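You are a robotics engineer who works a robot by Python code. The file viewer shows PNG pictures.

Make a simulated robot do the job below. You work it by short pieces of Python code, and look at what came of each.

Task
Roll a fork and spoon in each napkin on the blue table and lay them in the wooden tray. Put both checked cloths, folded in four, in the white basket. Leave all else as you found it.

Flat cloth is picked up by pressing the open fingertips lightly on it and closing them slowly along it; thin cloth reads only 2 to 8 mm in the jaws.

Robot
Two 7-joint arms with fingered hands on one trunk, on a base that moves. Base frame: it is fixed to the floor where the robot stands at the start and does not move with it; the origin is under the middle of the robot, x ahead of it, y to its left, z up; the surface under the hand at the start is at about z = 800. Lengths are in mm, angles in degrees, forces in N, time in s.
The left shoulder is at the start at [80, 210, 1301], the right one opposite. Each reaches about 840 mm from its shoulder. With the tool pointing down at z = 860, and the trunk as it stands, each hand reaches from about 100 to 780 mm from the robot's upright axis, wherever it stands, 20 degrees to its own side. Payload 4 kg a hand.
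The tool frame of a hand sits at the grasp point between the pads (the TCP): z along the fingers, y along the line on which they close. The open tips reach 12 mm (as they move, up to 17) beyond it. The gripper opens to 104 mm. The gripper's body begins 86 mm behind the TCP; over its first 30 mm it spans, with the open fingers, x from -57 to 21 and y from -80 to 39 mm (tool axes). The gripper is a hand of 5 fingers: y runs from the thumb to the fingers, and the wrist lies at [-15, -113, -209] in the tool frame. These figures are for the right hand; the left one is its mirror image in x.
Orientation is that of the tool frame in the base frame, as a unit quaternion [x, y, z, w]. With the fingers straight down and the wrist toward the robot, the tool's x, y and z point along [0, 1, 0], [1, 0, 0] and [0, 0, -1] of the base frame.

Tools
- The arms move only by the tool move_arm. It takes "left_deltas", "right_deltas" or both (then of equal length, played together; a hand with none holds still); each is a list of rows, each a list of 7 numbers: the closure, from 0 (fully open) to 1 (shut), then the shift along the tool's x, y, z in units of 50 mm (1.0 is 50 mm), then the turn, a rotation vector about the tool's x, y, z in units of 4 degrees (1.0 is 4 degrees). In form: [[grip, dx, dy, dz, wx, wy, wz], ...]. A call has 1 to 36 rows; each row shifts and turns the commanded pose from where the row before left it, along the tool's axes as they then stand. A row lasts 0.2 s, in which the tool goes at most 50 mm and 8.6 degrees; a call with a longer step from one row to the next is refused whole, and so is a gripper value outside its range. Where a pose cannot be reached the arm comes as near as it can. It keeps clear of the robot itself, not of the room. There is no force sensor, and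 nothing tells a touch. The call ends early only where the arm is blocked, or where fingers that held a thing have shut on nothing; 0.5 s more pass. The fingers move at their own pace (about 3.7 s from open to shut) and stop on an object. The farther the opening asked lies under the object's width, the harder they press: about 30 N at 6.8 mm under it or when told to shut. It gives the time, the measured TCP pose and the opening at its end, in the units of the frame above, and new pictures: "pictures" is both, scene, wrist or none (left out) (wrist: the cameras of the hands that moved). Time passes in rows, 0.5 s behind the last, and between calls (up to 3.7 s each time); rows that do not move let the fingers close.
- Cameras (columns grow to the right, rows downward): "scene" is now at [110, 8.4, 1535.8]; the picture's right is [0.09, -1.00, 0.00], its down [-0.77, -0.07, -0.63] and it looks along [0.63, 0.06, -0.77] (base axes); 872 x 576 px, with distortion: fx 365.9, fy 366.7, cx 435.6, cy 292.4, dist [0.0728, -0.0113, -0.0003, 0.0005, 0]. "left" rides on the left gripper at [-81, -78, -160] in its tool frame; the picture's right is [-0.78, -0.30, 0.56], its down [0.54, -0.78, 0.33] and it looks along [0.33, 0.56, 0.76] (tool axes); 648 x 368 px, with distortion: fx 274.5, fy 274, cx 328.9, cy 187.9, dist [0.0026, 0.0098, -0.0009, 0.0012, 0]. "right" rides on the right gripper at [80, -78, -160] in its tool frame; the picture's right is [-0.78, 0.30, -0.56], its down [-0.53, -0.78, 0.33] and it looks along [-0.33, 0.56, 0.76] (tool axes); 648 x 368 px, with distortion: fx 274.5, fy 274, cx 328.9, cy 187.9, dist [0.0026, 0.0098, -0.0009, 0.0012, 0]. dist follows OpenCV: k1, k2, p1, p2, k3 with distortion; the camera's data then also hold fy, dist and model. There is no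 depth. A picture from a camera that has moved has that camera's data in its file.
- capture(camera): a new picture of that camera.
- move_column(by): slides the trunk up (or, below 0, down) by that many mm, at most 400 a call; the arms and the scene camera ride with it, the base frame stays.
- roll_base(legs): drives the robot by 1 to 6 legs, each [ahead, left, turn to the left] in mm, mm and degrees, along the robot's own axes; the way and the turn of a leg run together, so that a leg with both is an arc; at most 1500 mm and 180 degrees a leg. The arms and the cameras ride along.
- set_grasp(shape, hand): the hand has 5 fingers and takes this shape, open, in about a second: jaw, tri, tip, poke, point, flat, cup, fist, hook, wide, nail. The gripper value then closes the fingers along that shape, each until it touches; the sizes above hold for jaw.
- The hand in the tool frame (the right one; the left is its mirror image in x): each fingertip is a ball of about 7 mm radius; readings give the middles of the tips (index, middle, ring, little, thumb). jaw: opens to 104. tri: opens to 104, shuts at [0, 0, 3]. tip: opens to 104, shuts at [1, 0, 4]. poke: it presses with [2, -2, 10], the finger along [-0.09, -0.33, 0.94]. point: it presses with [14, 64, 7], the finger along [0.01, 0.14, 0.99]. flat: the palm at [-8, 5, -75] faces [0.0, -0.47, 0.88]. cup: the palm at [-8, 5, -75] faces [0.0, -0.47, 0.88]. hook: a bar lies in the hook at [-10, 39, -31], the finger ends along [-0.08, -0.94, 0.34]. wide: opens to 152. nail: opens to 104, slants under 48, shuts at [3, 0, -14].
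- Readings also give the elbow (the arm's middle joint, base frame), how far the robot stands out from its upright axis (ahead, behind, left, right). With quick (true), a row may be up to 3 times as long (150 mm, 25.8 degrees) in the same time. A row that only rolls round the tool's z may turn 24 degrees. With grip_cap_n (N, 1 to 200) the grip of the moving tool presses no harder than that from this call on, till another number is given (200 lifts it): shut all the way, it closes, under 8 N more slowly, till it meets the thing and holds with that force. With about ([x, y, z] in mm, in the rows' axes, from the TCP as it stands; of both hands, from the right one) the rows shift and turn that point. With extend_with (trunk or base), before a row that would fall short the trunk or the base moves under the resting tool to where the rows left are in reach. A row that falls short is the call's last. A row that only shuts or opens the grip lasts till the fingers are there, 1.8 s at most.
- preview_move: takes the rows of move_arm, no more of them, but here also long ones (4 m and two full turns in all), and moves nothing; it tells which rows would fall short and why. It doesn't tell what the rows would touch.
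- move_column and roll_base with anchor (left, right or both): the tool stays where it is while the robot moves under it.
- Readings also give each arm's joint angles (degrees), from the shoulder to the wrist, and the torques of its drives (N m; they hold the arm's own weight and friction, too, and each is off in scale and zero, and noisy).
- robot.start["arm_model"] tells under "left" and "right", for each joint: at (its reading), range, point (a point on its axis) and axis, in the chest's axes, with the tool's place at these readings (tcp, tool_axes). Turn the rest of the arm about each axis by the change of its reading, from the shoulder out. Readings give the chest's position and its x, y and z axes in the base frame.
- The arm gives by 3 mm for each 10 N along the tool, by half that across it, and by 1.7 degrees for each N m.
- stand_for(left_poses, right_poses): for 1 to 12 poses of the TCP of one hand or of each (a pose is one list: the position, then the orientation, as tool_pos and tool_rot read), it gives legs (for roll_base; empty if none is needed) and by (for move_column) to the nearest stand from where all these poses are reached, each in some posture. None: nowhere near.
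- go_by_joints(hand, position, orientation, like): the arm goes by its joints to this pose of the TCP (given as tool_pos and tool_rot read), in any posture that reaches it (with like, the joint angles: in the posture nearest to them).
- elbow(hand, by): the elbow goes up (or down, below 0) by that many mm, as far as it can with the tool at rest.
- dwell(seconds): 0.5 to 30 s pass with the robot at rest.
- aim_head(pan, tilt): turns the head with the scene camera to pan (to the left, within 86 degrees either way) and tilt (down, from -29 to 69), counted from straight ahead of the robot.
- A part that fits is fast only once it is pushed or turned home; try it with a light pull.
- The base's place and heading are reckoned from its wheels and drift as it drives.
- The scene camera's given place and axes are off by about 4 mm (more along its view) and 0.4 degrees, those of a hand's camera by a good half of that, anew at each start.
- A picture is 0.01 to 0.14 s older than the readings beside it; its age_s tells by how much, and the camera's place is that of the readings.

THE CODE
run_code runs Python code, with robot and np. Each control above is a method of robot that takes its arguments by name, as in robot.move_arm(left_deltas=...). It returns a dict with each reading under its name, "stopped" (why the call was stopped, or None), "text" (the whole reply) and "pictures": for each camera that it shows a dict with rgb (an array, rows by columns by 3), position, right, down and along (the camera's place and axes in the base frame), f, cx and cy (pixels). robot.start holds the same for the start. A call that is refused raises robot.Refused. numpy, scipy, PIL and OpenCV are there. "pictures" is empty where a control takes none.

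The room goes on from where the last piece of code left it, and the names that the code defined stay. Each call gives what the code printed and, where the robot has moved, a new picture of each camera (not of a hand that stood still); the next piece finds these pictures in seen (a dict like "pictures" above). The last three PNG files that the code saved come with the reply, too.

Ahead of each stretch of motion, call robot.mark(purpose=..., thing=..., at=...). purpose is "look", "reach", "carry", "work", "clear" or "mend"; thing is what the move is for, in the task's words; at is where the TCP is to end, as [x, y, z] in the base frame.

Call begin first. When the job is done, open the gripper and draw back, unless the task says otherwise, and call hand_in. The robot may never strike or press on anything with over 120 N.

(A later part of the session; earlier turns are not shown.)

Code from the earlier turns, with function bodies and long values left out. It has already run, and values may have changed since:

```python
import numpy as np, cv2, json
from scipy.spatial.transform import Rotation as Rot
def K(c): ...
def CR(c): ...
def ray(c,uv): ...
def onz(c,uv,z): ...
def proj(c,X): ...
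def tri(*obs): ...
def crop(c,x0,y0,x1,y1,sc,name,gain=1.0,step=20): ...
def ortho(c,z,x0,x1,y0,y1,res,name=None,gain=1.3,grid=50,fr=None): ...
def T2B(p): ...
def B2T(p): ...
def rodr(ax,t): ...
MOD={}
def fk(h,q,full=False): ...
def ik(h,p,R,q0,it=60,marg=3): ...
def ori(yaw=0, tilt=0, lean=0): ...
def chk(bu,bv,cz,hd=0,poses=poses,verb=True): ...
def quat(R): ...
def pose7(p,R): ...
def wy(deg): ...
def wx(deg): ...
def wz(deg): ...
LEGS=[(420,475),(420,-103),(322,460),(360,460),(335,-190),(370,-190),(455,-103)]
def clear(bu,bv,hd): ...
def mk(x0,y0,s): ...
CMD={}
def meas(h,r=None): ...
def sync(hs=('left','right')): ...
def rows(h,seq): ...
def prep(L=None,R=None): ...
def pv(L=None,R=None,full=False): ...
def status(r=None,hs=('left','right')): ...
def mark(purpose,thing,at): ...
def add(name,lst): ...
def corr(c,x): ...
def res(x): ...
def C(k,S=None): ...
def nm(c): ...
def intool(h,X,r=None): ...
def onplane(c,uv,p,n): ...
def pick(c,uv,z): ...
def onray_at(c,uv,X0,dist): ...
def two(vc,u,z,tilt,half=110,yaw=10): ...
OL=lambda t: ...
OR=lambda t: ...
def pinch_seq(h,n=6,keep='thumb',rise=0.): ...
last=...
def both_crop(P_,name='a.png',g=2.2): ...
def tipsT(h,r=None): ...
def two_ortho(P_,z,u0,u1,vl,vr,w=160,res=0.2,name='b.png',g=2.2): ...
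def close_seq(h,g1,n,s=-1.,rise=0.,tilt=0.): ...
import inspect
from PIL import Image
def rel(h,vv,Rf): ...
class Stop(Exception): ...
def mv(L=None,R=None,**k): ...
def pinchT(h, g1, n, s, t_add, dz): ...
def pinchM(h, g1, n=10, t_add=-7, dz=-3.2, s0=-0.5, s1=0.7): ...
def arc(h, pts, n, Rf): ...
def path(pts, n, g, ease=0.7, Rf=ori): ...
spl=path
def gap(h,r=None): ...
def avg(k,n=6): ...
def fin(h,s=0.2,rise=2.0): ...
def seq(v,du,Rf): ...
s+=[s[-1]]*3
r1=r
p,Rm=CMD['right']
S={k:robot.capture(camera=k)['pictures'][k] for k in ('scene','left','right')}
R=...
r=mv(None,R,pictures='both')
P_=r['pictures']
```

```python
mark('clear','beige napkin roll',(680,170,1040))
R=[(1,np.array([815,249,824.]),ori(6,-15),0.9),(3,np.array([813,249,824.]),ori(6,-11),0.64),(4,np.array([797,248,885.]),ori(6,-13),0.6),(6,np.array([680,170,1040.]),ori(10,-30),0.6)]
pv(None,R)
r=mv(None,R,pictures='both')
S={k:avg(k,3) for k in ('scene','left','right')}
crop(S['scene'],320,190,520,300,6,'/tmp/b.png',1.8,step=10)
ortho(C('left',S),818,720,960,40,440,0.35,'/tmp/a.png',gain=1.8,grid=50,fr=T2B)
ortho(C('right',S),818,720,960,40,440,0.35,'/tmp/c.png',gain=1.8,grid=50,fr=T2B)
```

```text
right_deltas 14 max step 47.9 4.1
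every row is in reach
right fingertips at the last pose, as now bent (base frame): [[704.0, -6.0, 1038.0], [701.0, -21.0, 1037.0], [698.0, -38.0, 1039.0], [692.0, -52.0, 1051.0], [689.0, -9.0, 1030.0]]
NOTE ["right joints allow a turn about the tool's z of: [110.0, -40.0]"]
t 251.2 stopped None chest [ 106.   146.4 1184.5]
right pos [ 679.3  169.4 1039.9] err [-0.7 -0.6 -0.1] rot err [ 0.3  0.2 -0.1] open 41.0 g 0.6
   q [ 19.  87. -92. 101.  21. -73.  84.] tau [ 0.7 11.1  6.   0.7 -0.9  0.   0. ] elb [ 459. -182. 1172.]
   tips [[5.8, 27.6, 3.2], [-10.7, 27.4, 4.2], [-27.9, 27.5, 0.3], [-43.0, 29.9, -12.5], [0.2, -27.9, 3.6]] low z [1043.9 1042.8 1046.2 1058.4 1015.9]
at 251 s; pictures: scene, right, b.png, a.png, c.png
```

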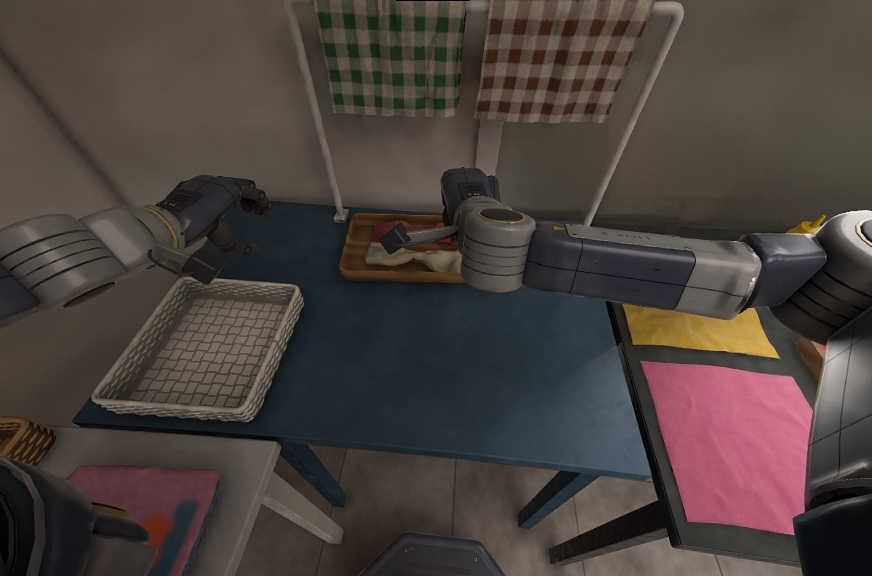

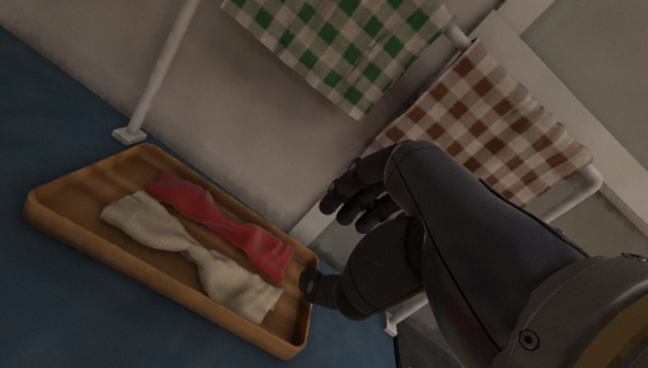

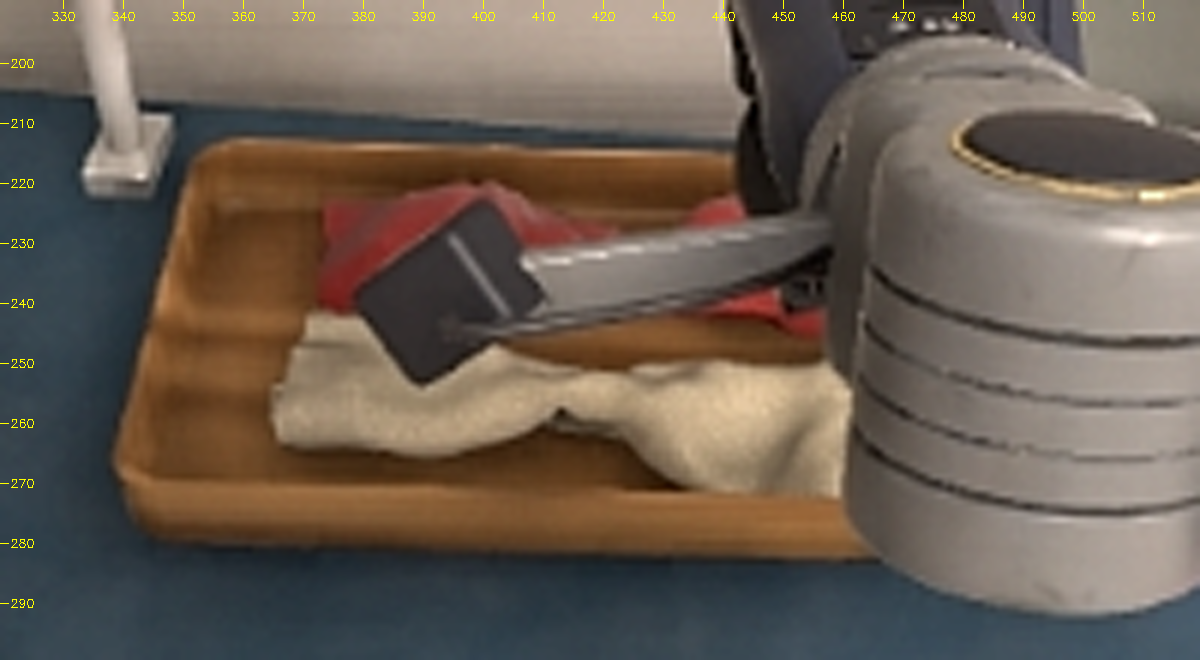

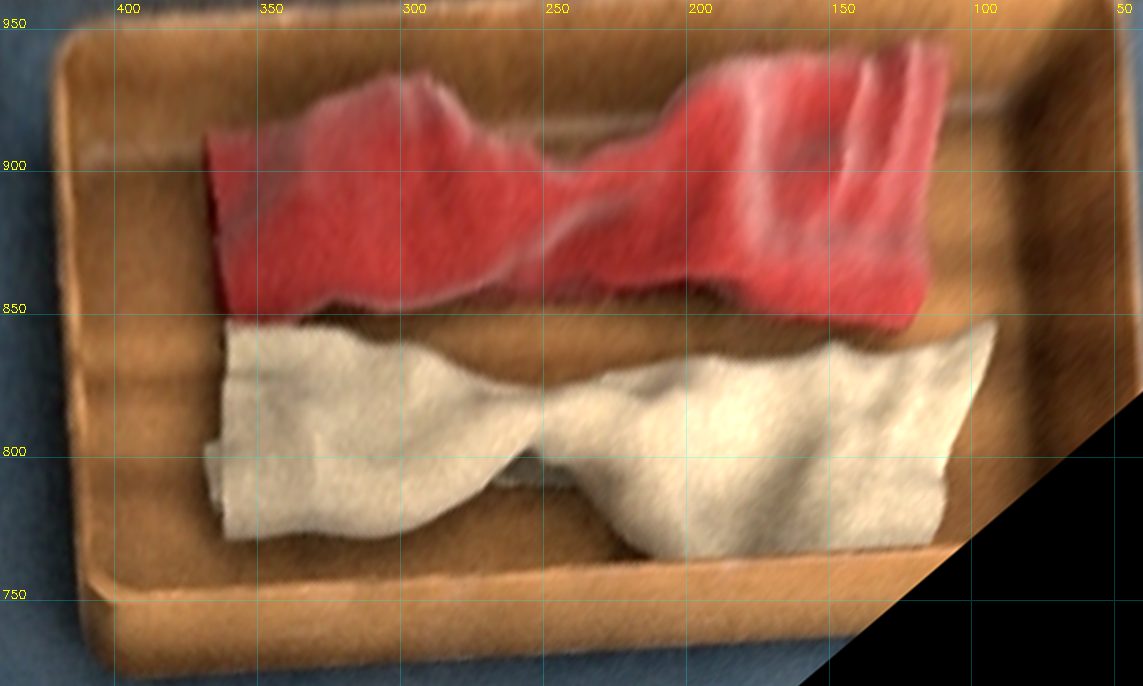

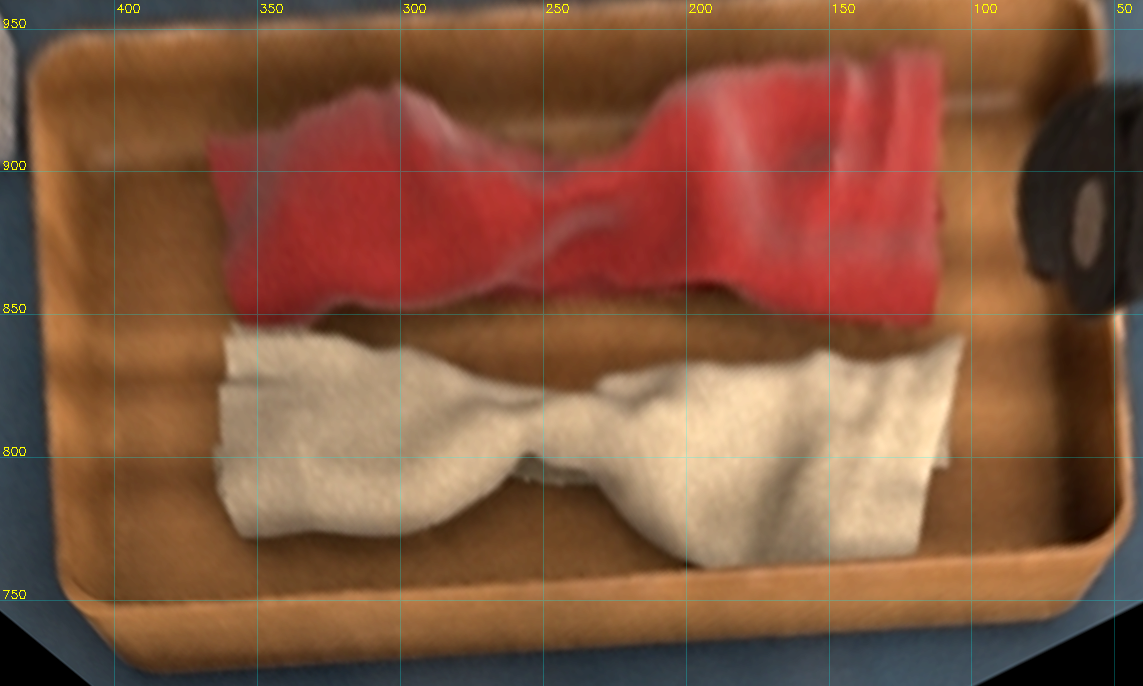

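```python
def vortho(c,u,v0,v1,z0,z1,res,name=None,gain=1.6,grid=50):
    vs=np.arange(v1,v0,-res);zs=np.arange(z1,z0,-res);Z,V=np.meshgrid(zs,vs,indexing='ij')
    uv=proj(c,T2B(np.c_[np.full(Z.size,u),V.ravel(),Z.ravel()])).reshape(len(zs),len(vs),2).astype(np.float32)
    im=np.clip(cv2.remap(c['rgb'],uv[...,0],uv[...,1],cv2.INTER_CUBIC).astype(float)*gain,0,255).astype(np.uint8);ov=im.copy()
    for z in np.arange(np.ceil(z0/grid)*grid,z1,grid): cv2.line(ov,(0,int((z1-z)/res)),(im.shape[1],int((z1-z)/res)),(0,255,255),1)
    for v in np.arange(np.ceil(v0/grid)*grid,v1,grid): cv2.line(ov,(int((v1-v)/res),0),(int((v1-v)/res),im.shape[0]),(0,255,255),1)
    im=cv2.addWeighted(ov,.3,im,.7,0)
    for z in np.arange(np.ceil(z0/grid)*grid,z1,grid): cv2.putText(im,str(int(z)),(2,int((z1-z)/res)-2),0,.4,(255,255,0),1)
    for v in np.arange(np.ceil(v0/grid)*grid,v1,grid): cv2.putText(im,str(int(v)),(int((v1-v)/res)+2,12),0,.4,(255,255,0),1)
    if name: Image.fromarray(im).save(name)
    return im
Image.fromarray(np.vstack([vortho(C(k,S),943,-180,500,1020,1290,0.5) for k in ('scene','left','right')])).save('/tmp/a.png')
crop(S['right'],200,0,630,230,3.6,'/tmp/b.png',1.8,step=20)
crop(S['left'],210,0,480,140,5.5,'/tmp/c.png',1.8,step=20)
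print(last['trunk travel left (down, up)'],last['chest position'],last['stands out'],last['robot x, y, heading'])
print(B2T(S['scene']['position']))
for h in ('left','right'): print(h,fk(h,MOD[h]['at'],True)[2][:2], [j['range'] for j in robot.start['arm_model'][h]['joints']] if 'joints' in robot.start['arm_model'][h] else robot.start['arm_model'][h].keys())
```

```text
[-559.0, 281.0] [139.9, 114.5, 1184.5] [620.0, 270.0, 570.0, 380.0] [138.1, 114.8, -15.4]
[ 213.5  153.  1419.6]
left [[ 77.2 209.   70.4]
 [ 77.3 209.    0.4]] dict_keys(['at', 'range', 'point', 'axis', 'slides', 'tcp', 'tool_axes'])
right [[  77.2 -211.    70.1]
 [  77.3 -211.     0.1]] dict_keys(['at', 'range', 'point', 'axis', 'slides', 'tcp', 'tool_axes'])
at 251 s; pictures: a.png, b.png, c.png
```

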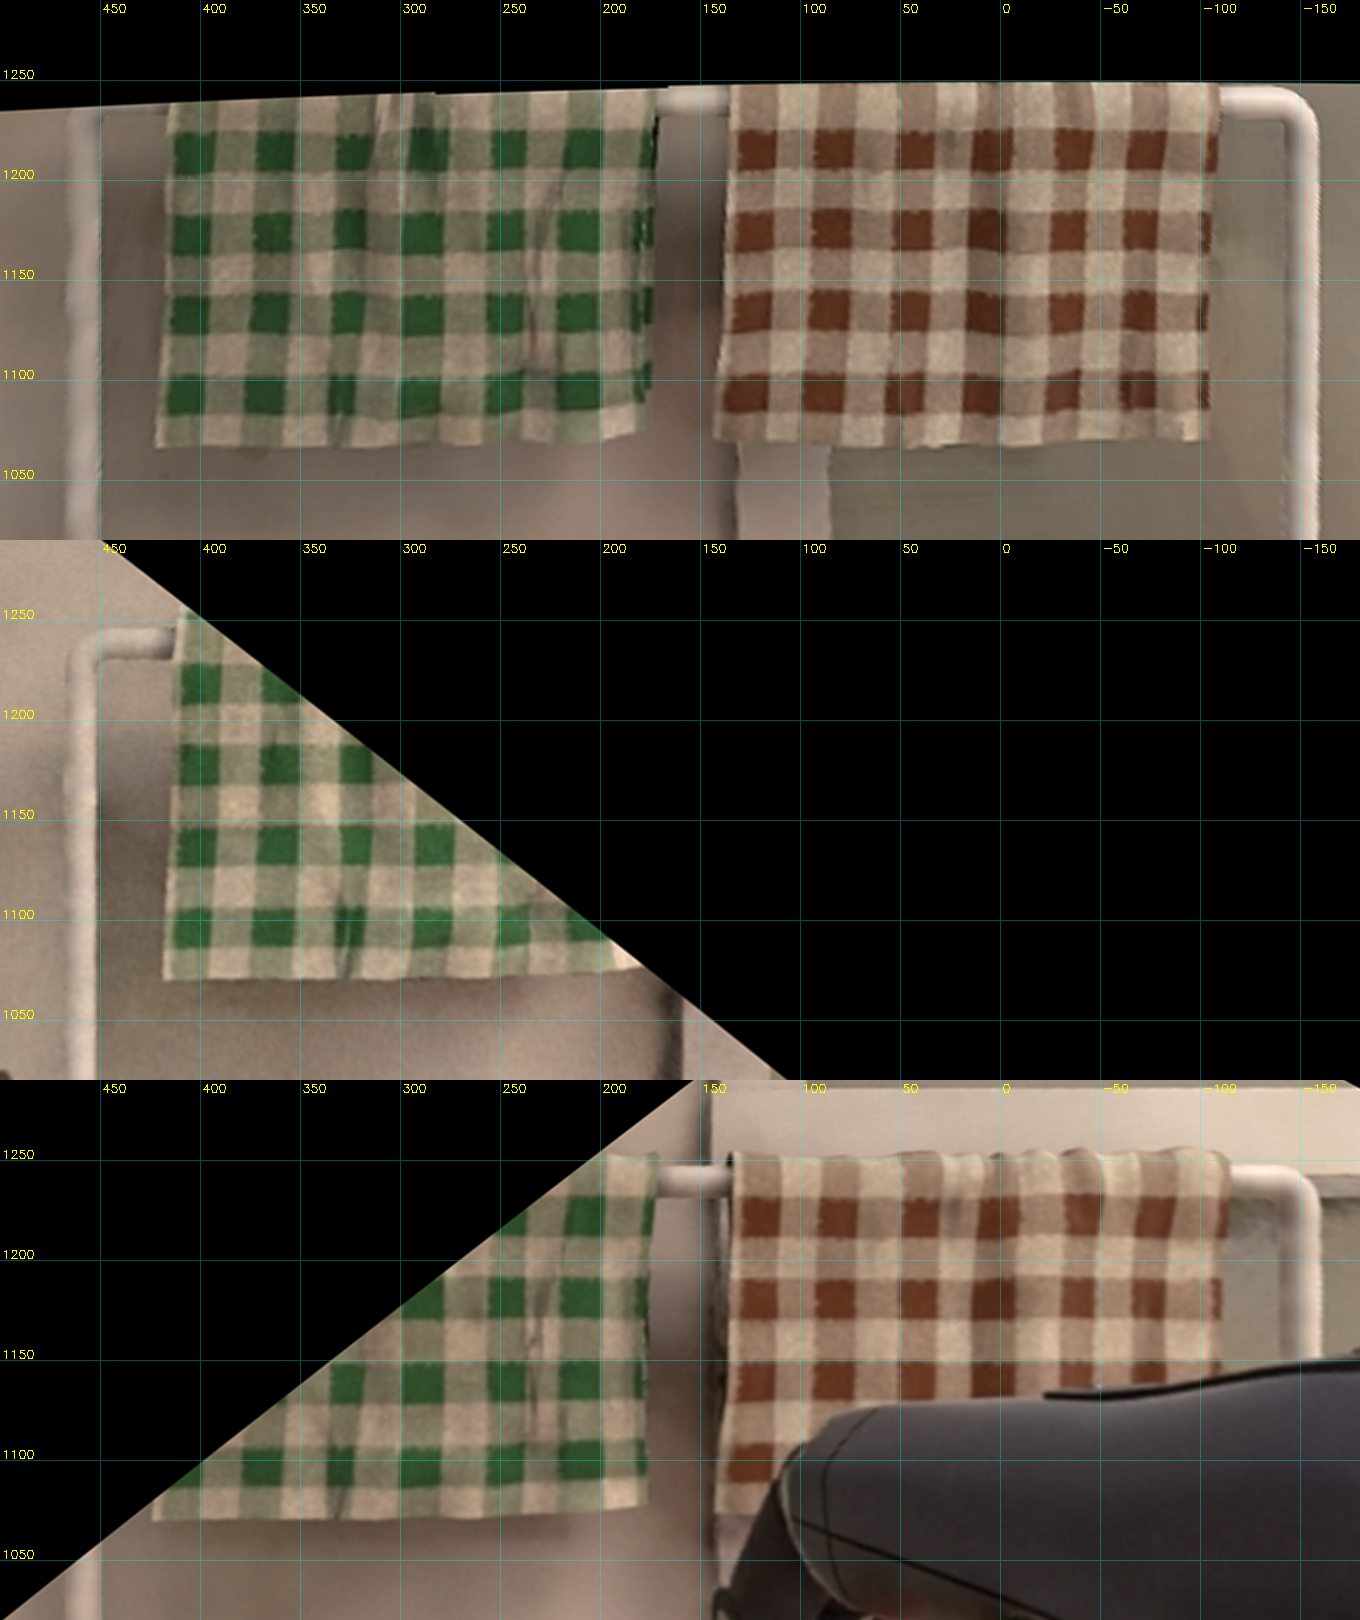

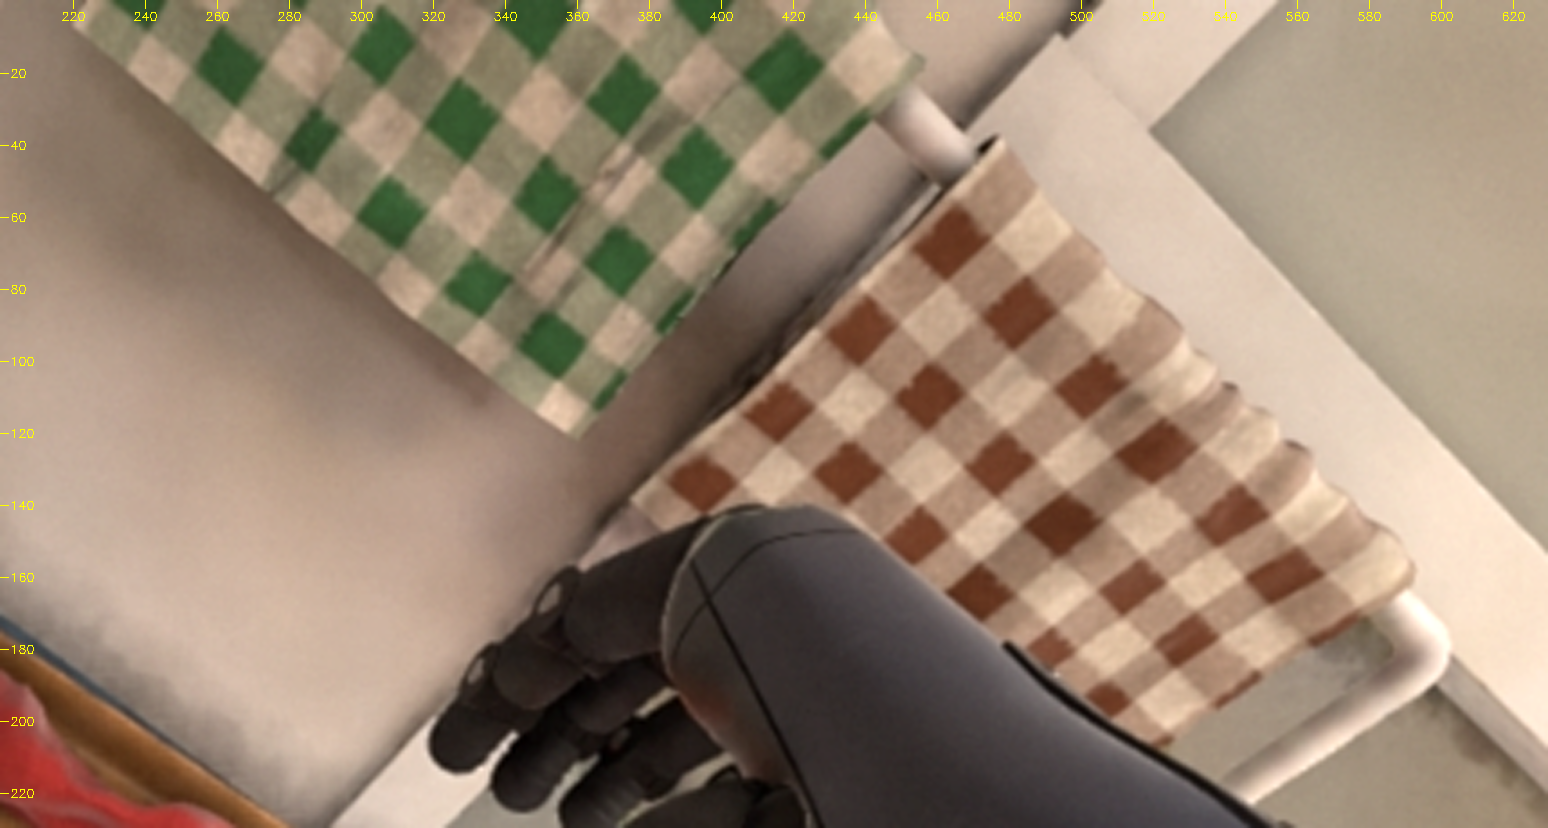

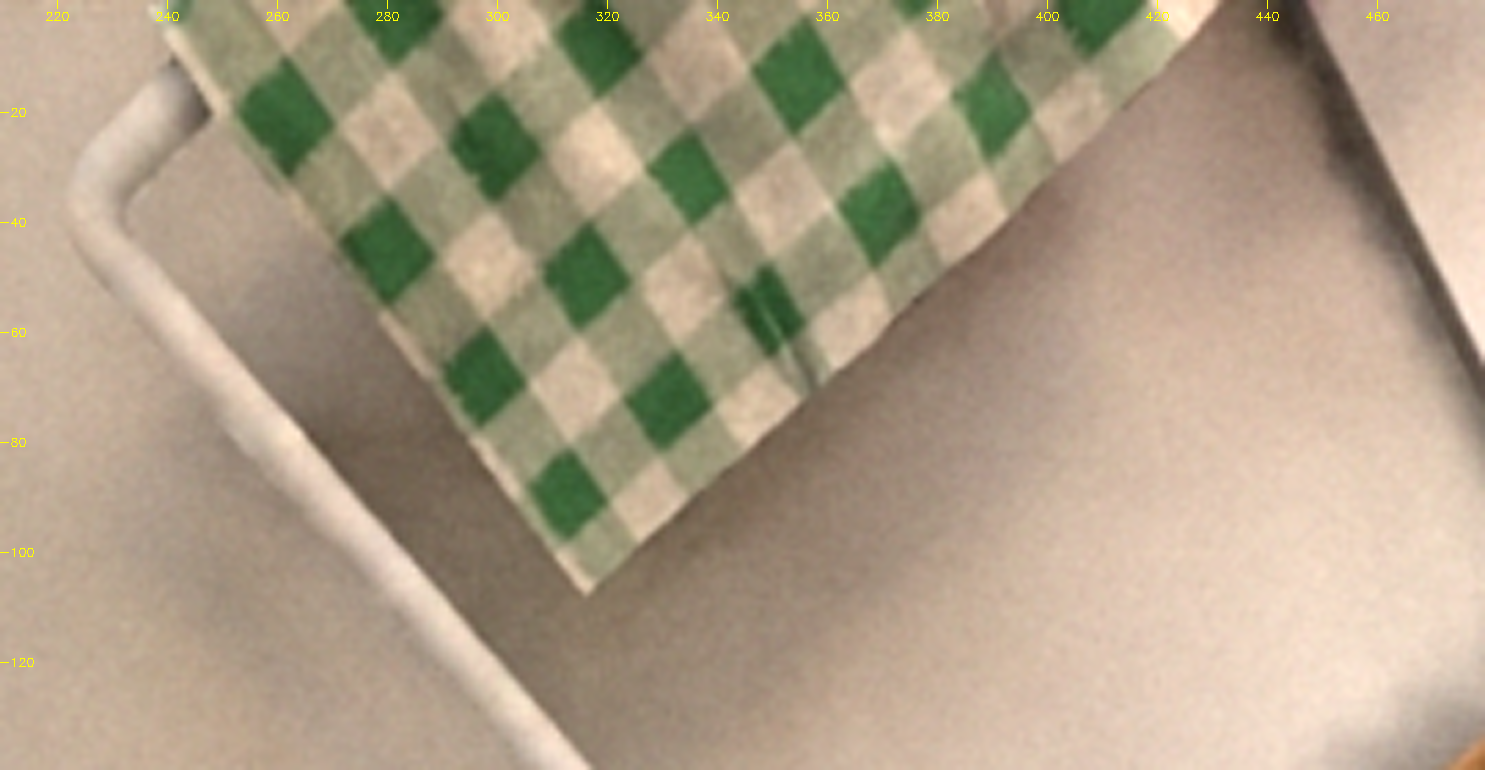

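```python
a=ortho(C('scene',S),850,380,720,430,760,0.5,None,gain=1.8,grid=50,fr=T2B);b=ortho(C('scene',S),806,380,720,430,760,0.5,None,gain=1.8,grid=50,fr=T2B)
Image.fromarray(np.hstack([a,b])).save('/tmp/a.png')
print(robot.start['arm_model']['left']['range'],robot.start['arm_model']['right']['range'])
PG=[('left','railG',(949,398,1245),ori(-5,-35)),('right','railG',(949,191,1245),ori(5,-35))]
PB=[('left','railB',(949,117,1245),ori(-5,-35)),('right','railB',(949,-91,1245),ori(5,-35))]
PL=[('left','lay0',(680,398,1010),ori(-5,-15)),('right','lay0',(680,191,1010),ori(5,-15)),('left','lay1',(490,398,822),ori(-5,-35)),('right','lay1',(490,191,822),ori(5,-35))]
PR=[('left','ridge',(525,292,810),ori(-90,0)),('right','ridge',(645,292,810),ori(90,0))]
PK=[('left','b0',(470,530,950),ori(-90,0)),('right','b0',(590,530,950),ori(90,0)),('left','b1',(470,625,830),ori(-90,-20)),('right','b1',(590,625,830),ori(90,20))]
import time;t0=time.time()
for st in ((200,145,1280,0),(200,145,1280,15),(200,145,1240,30),(220,140,1240,40),(150,145,1280,0)):
    print(st,'clear',np.round(clear(st[0],st[1],st[3])),[np.round(chk(*st,poses=P,verb=False)).astype(int).tolist() for P in (PG,PB,PL,PR,PK)])
print(time.time()-t0);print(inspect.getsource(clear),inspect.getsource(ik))
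```

```text
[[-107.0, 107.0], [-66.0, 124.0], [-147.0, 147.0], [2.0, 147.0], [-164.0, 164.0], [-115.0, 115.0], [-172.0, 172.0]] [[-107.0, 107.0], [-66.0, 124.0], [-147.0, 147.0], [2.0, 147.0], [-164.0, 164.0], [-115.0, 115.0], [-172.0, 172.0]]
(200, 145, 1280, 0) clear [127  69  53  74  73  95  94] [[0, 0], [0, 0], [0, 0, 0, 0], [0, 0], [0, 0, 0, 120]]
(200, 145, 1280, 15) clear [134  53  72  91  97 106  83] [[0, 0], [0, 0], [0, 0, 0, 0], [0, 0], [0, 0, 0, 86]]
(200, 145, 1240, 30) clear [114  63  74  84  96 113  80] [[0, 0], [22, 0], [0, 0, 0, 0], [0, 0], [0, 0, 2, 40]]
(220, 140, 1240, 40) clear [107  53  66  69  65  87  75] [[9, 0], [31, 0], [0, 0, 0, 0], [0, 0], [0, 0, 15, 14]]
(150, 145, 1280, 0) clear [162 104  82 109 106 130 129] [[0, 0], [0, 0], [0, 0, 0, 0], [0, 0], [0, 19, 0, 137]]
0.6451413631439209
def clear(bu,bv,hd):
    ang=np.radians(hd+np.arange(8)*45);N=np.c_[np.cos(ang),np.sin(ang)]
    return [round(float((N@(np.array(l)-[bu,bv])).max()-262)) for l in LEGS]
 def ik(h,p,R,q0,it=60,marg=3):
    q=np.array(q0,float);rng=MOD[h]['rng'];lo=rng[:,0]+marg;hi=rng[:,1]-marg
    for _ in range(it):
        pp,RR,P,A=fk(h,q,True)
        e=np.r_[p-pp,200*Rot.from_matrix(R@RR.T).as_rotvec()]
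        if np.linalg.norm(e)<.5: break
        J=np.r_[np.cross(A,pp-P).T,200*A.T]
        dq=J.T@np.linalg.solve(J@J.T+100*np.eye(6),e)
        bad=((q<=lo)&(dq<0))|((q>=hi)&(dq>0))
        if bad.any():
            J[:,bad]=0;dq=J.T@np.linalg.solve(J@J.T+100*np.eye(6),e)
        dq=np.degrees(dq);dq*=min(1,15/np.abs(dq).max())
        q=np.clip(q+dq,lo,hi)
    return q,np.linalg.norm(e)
at 251 s; pictures: a.png
```

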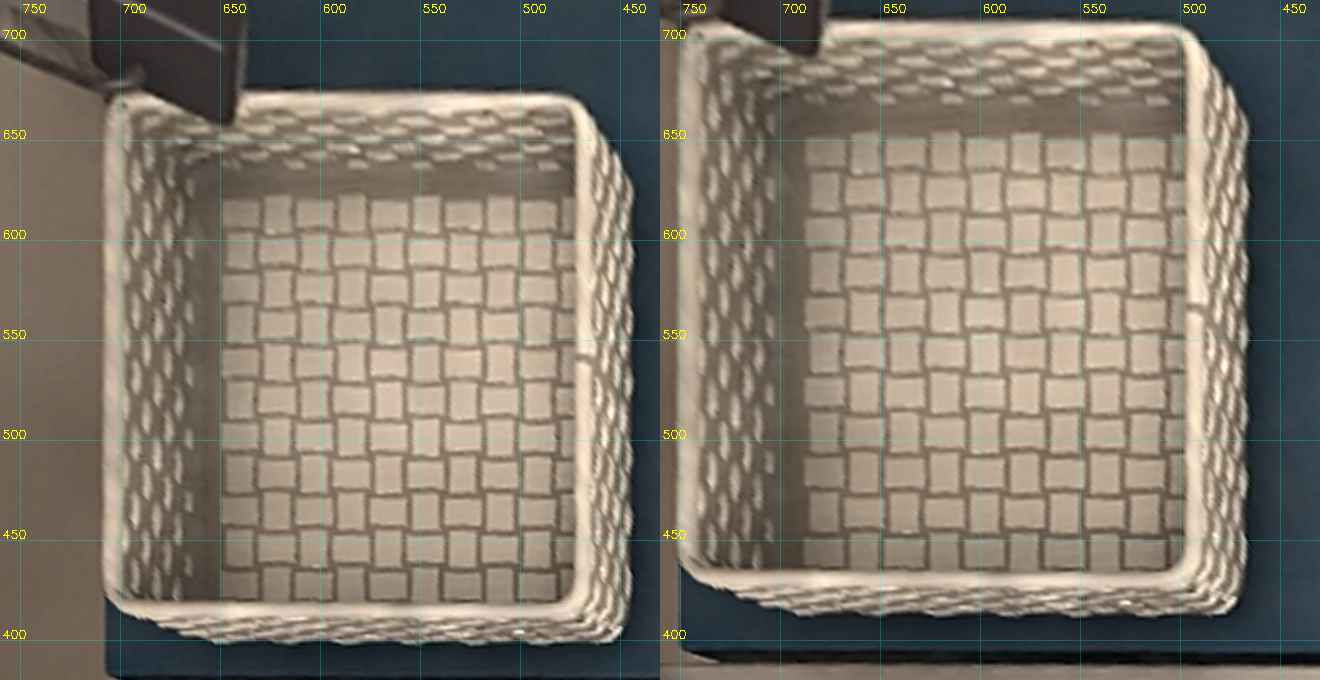

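```python
def swd(bu,bv,cz,hd,poses):
    Rb=Rot.from_euler('z',hd,degrees=True).as_matrix();o=[]
    for h,n,p,R in poses:
        w=np.array(p)+R@np.array([15 if h=='left' else -15,-113,-209]);sh=Rb@np.array([77,209 if h=='left' else -211,0])+[bu,bv,cz]
        o.append(int(np.linalg.norm(w-sh)))
    return o
KA=[('left','b0',(480,645,930),ori(-90,10)),('right','b0',(600,645,930),ori(90,-25)),('left','b1',(480,545,835),ori(-90,20)),('right','b1',(600,545,835),ori(90,-25))]
KB=[('left','b0',(600,645,930),ori(-90,10)),('right','b0',(480,645,930),ori(90,-25)),('left','b1',(600,545,835),ori(-90,20)),('right','b1',(480,545,835),ori(90,-25))]
PR2=[('left','ridge',(645,292,810),ori(-90,0)),('right','ridge',(525,292,810),ori(90,0))]
for st in ((200,150,1250,0),(200,150,1250,10),(200,150,1250,20),(200,150,1200,20),(215,150,1220,25)):
    print(st,min(clear(st[0],st[1],st[3])))
    for nm,P in (('G',PG),('B',PB),('L',PL),('R',PR),('R2',PR2),('KA',KA),('KB',KB)):
        print('   ',nm,np.round(chk(*st,poses=P,verb=False)).astype(int).tolist(),swd(*st,P))
print(LEGS)
```

```text
(200, 150, 1250, 0) 48
    G [0, 0] [478, 520]
    B [0, 0] [516, 476]
    L [0, 0, 0, 0] [259, 335, 329, 388]
    R [0, 0] [353, 507]
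    R2 [0, 0] [449, 424]
    KA [0, 35, 0, 2] [432, 641, 358, 601]
    KB [0, 0, 0, 0] [503, 587, 441, 542]
(200, 150, 1250, 10) 62
    G [0, 0] [513, 482]
    B [0, 0] [554, 445]
    L [0, 0, 0, 0] [292, 299, 330, 381]
    R [0, 0] [380, 473]
    R2 [0, 0] [481, 393]
    KA [0, 9, 0, 0] [444, 609, 376, 570]
    KB [0, 0, 0, 0] [522, 560, 466, 516]
(200, 150, 1250, 20) 51
    G [0, 0] [550, 444]
    B [0, 0] [590, 419]
    L [0, 0, 0, 0] [329, 261, 336, 373]
    R [0, 0] [411, 439]
    R2 [0, 0] [514, 363]
    KA [0, 0, 0, 0] [464, 575, 402, 537]
    KB [0, 0, 0, 0] [548, 530, 496, 488]
(200, 150, 1200, 20) 51
    G [0, 0] [561, 458]
    B [2, 0] [601, 434]
    L [0, 0, 0, 0] [322, 253, 288, 331]
    R [0, 0] [385, 415]
    R2 [0, 0] [494, 333]
    KA [0, 0, 0, 0] [457, 562, 382, 514]
    KB [0, 0, 0, 0] [542, 515, 480, 462]
(215, 150, 1220, 25) 54
    G [0, 0] [561, 421]
    B [1, 0] [600, 404]
    L [0, 0, 0, 0] [329, 226, 309, 348]
    R [0, 0] [399, 396]
    R2 [0, 0] [506, 321]
    KA [0, 0, 0, 0] [463, 542, 393, 499]
    KB [0, 0, 0, 0] [548, 500, 490, 453]
[(420, 475), (420, -103), (322, 460), (360, 460), (335, -190), (370, -190), (455, -103)]
at 251 s; pictures: none, as the robot has not moved
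```

```python
mark('reach','green checked cloth',(949,398,1245))
r=robot.move_column(by=66);last=r
r=robot.roll_base(legs=[[87,-2,8.6]]);last=r;sync();print(r['stopped'],r['robot x, y, heading'],B2T(r['chest position']))
status()
S={k:avg(k,3) for k in ('scene','left','right')}
Image.fromarray(np.vstack([vortho(C(k,S),943,-180,500,1020,1330,0.5) for k in ('scene','right')])).save('/tmp/a.png')
ortho(C('scene',S),835,700,980,30,460,0.4,'/tmp/b.png',gain=1.8,grid=20,fr=T2B);
```

```text
None [224.9, 91.6, -6.3] [ 196.1  150.6 1249.7]
t 254.3 stopped None chest [ 196.1  150.6 1249.7]
left pos [ 656.8  538.1 1105.9] err [0. 0. 0.] rot err [0. 0. 0.] open 42.1 g 0.6
   q [ 91.  97. -99. 116.  44. -19.  52.] tau [ 0.   8.8  3.2  0.7 -0.3  0.8 -0. ] elb [ 174.  658. 1289.]
   tips [[-6.3, 27.8, 4.1], [11.0, 28.0, 4.7], [27.9, 27.8, 0.4], [42.6, 29.4, -12.2], [0.2, -29.6, 3.5]] low z [1109.2 1108.8 1112.4 1124.2 1081.1]
right pos [ 758.3  260.5 1105.9] err [0. 0. 0.] rot err [0. 0. 0.] open 41.0 g 0.6
   q [ 18.  88. -92. 101.  21. -73.  85.] tau [ 0.9 10.9  6.   1.2 -1.1 -0.1  0.1] elb [ 593. -120. 1240.]
   tips [[5.8, 27.6, 3.2], [-10.7, 27.4, 4.2], [-27.9, 27.5, 0.3], [-43.0, 29.9, -12.5], [0.2, -27.9, 3.6]] low z [1109.8 1108.8 1112.2 1124.4 1081.9]
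at 254 s; pictures: scene, right, left, a.png, b.png
```

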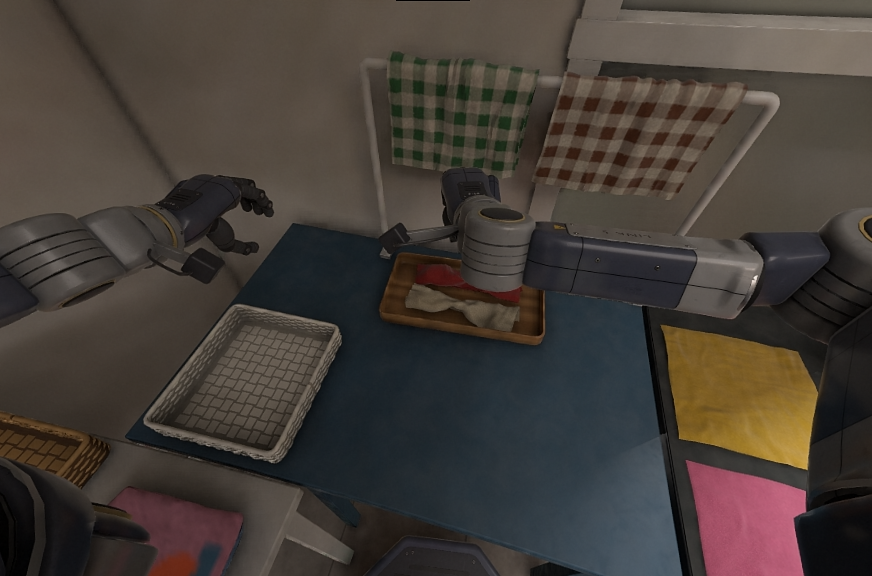

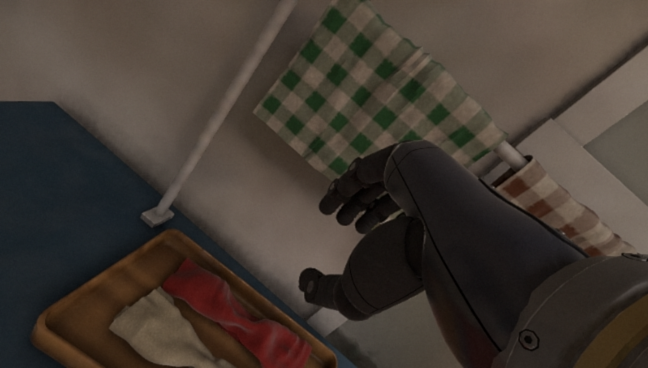

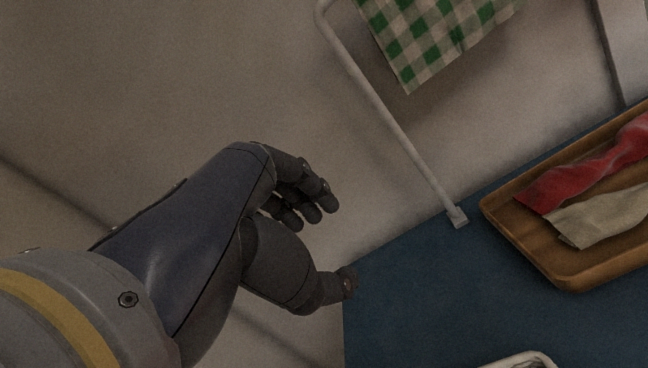

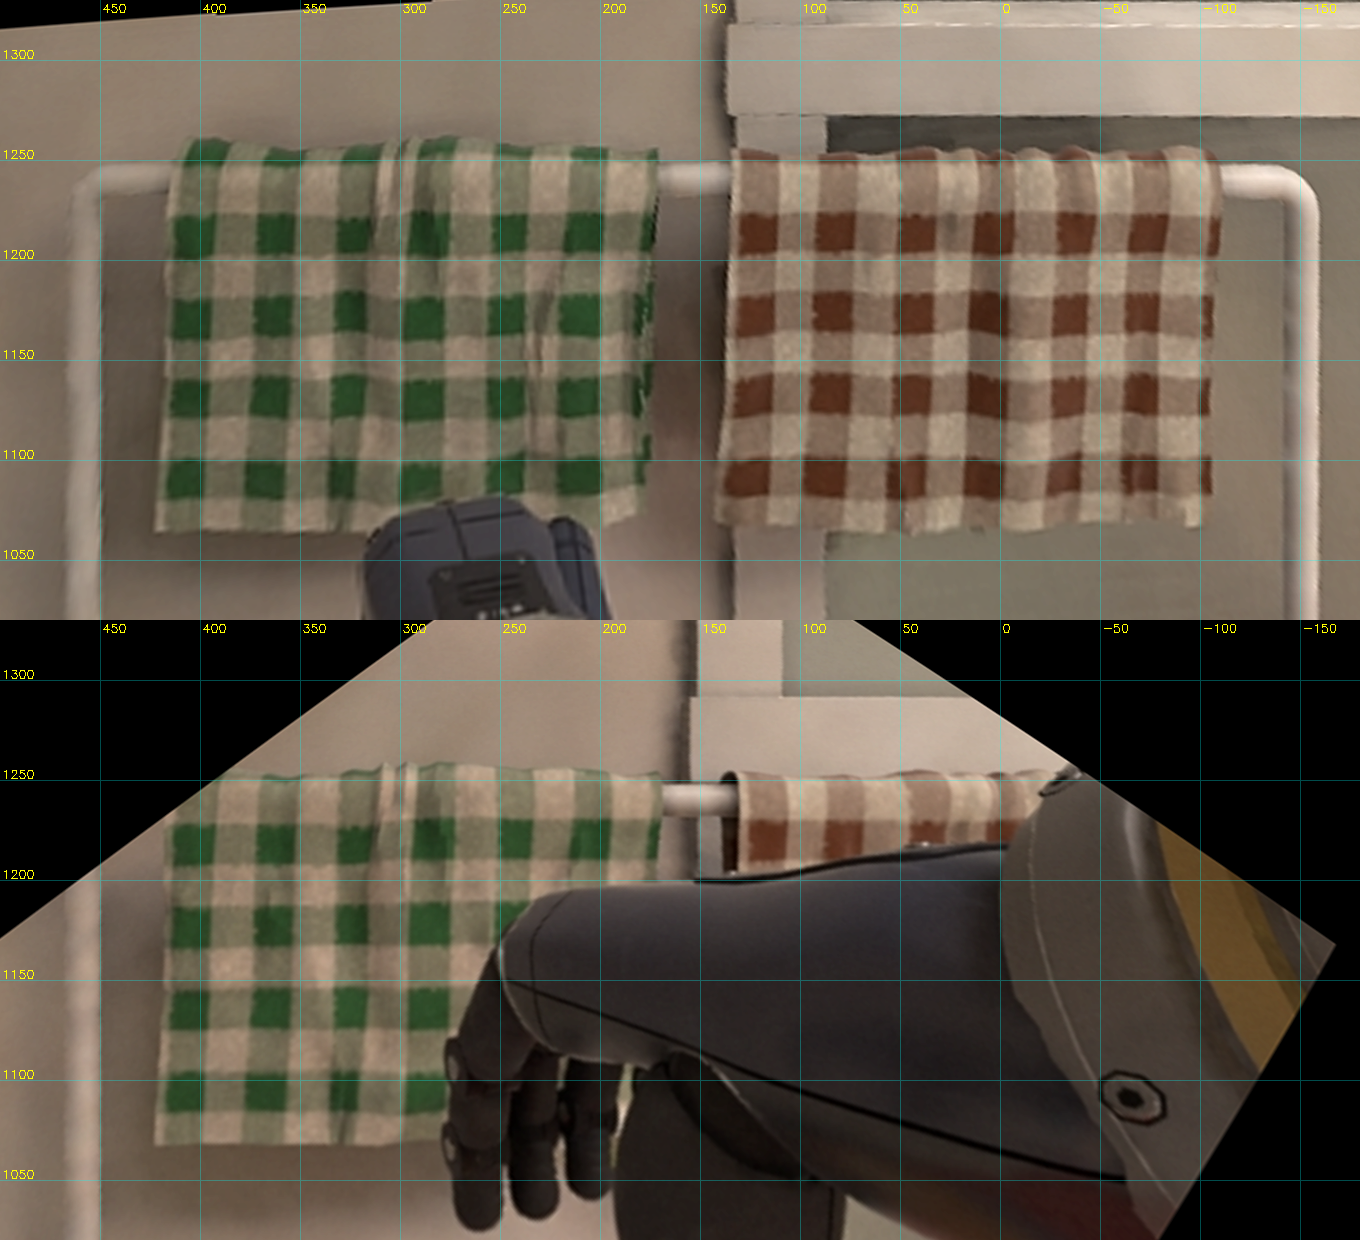

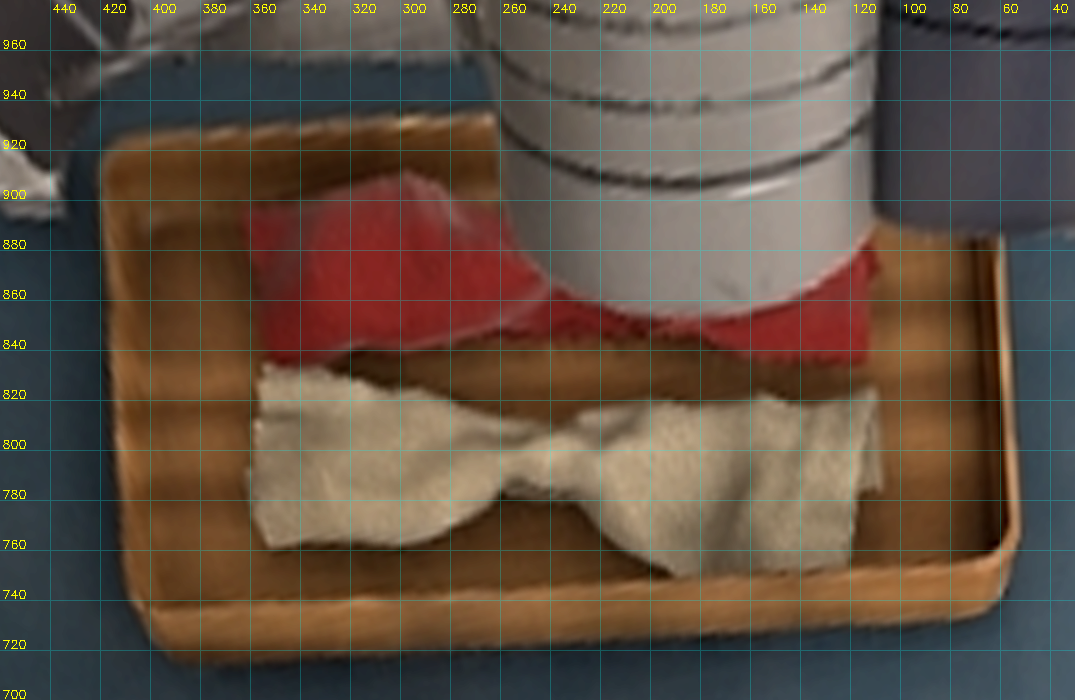

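```python
TL=lambda t: ori(-5,t); TR=lambda t: ori(5,t)
L=[(8,np.array([835,415,1262.]),TL(-35),0.62),(4,np.array([914,398,1291.]),TL(-35),0.62)]
R=[(8,np.array([848,196,1265.]),TR(-35),0.62),(4,np.array([914,191,1291.]),TR(-35),0.62)]
pv(L,R)
r=mv(L,R,grip_cap_n=8,pictures='both')
S={k:avg(k,3) for k in ('scene','left','right')}
def overlay(c,h,pts,x0,y0,x1,y1,sc,gain=1.8):
    im=crop(c,x0,y0,x1,y1,sc,None,gain,step=20)
    for P,col in pts:
        uv=proj(c,T2B(P))
        for q in uv: cv2.circle(im,(int((q[0]-x0+.5)*sc),int((q[1]-y0+.5)*sc)),2,col,-1)
    return im
rod=lambda u,z: np.c_[np.full(64,u),np.linspace(-160,470,64),np.full(64,z)]
pts=[(rod(948,1239.5),(255,0,0))]
Image.fromarray(np.hstack([overlay(C('left',S),'left',pts,200,100,470,368,3.2),overlay(C('right',S),'right',pts,180,100,450,368,3.2)])).save('/tmp/a.png')
Image.fromarray(overlay(C('scene',S),'left',pts,330,0,640,160,4.5)).save('/tmp/b.png')
```

```text
left_deltas 12 max step 45.1 1.1
right_deltas 12 max step 33.1 2.7
every row is in reach
left fingertips at the last pose, as now bent (base frame): [[1006.0, 137.0, 1304.0], [1012.0, 153.0, 1304.0], [1016.0, 170.0, 1307.0], [1016.0, 186.0, 1318.0], [964.0, 159.0, 1272.0]]
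right fingertips at the last pose, as now bent (base frame): [[958.0, -48.0, 1304.0], [955.0, -64.0, 1304.0], [949.0, -81.0, 1307.0], [942.0, -95.0, 1318.0], [911.0, -46.0, 1272.0]]
NOTE ["left joints allow a turn about the tool's z of: [70.0, -100.0]", "right joints allow a turn about the tool's z of: [80.0, -100.0]"]
t 257.5 stopped None chest [ 197.1  149.4 1249.2]
left pos [ 913.6  397.  1290.8] err [-0.4 -1.  -0.2] rot err [ 0.2  0.  -0. ] open 41.0 g 0.62
   q [ 33. 103. -76.  65.  64. -42.  32.] tau [-0.2 13.   2.8  0.4 -0.5  1.1  0. ] elb [ 451.  575. 1311.]
   tips [[-6.0, 26.5, 4.4], [11.0, 27.0, 3.5], [27.7, 27.3, 0.6], [43.5, 28.5, -12.2], [0.4, -28.7, 3.0]] low z [1295.4 1296.4 1299.  1310.3 1264.9]
right pos [ 913.8  189.6 1290.8] err [-0.2 -1.4 -0.2] rot err [0.  0.1 0.2] open 40.2 g 0.62
   q [ 18. 104. -78.  70.  38. -67.  63.] tau [ 0.4 12.5  5.1  0.2 -0.9  0.5  0.1] elb [ 587. -114. 1319.]
   tips [[6.1, 27.3, 3.9], [-11.0, 27.0, 3.6], [-28.0, 27.1, 0.3], [-43.9, 29.5, -11.9], [0.2, -27.9, 3.6]] low z [1296.2 1296.3 1299.  1310.4 1264.9]
at 258 s; pictures: scene, right, left, a.png, b.png
```

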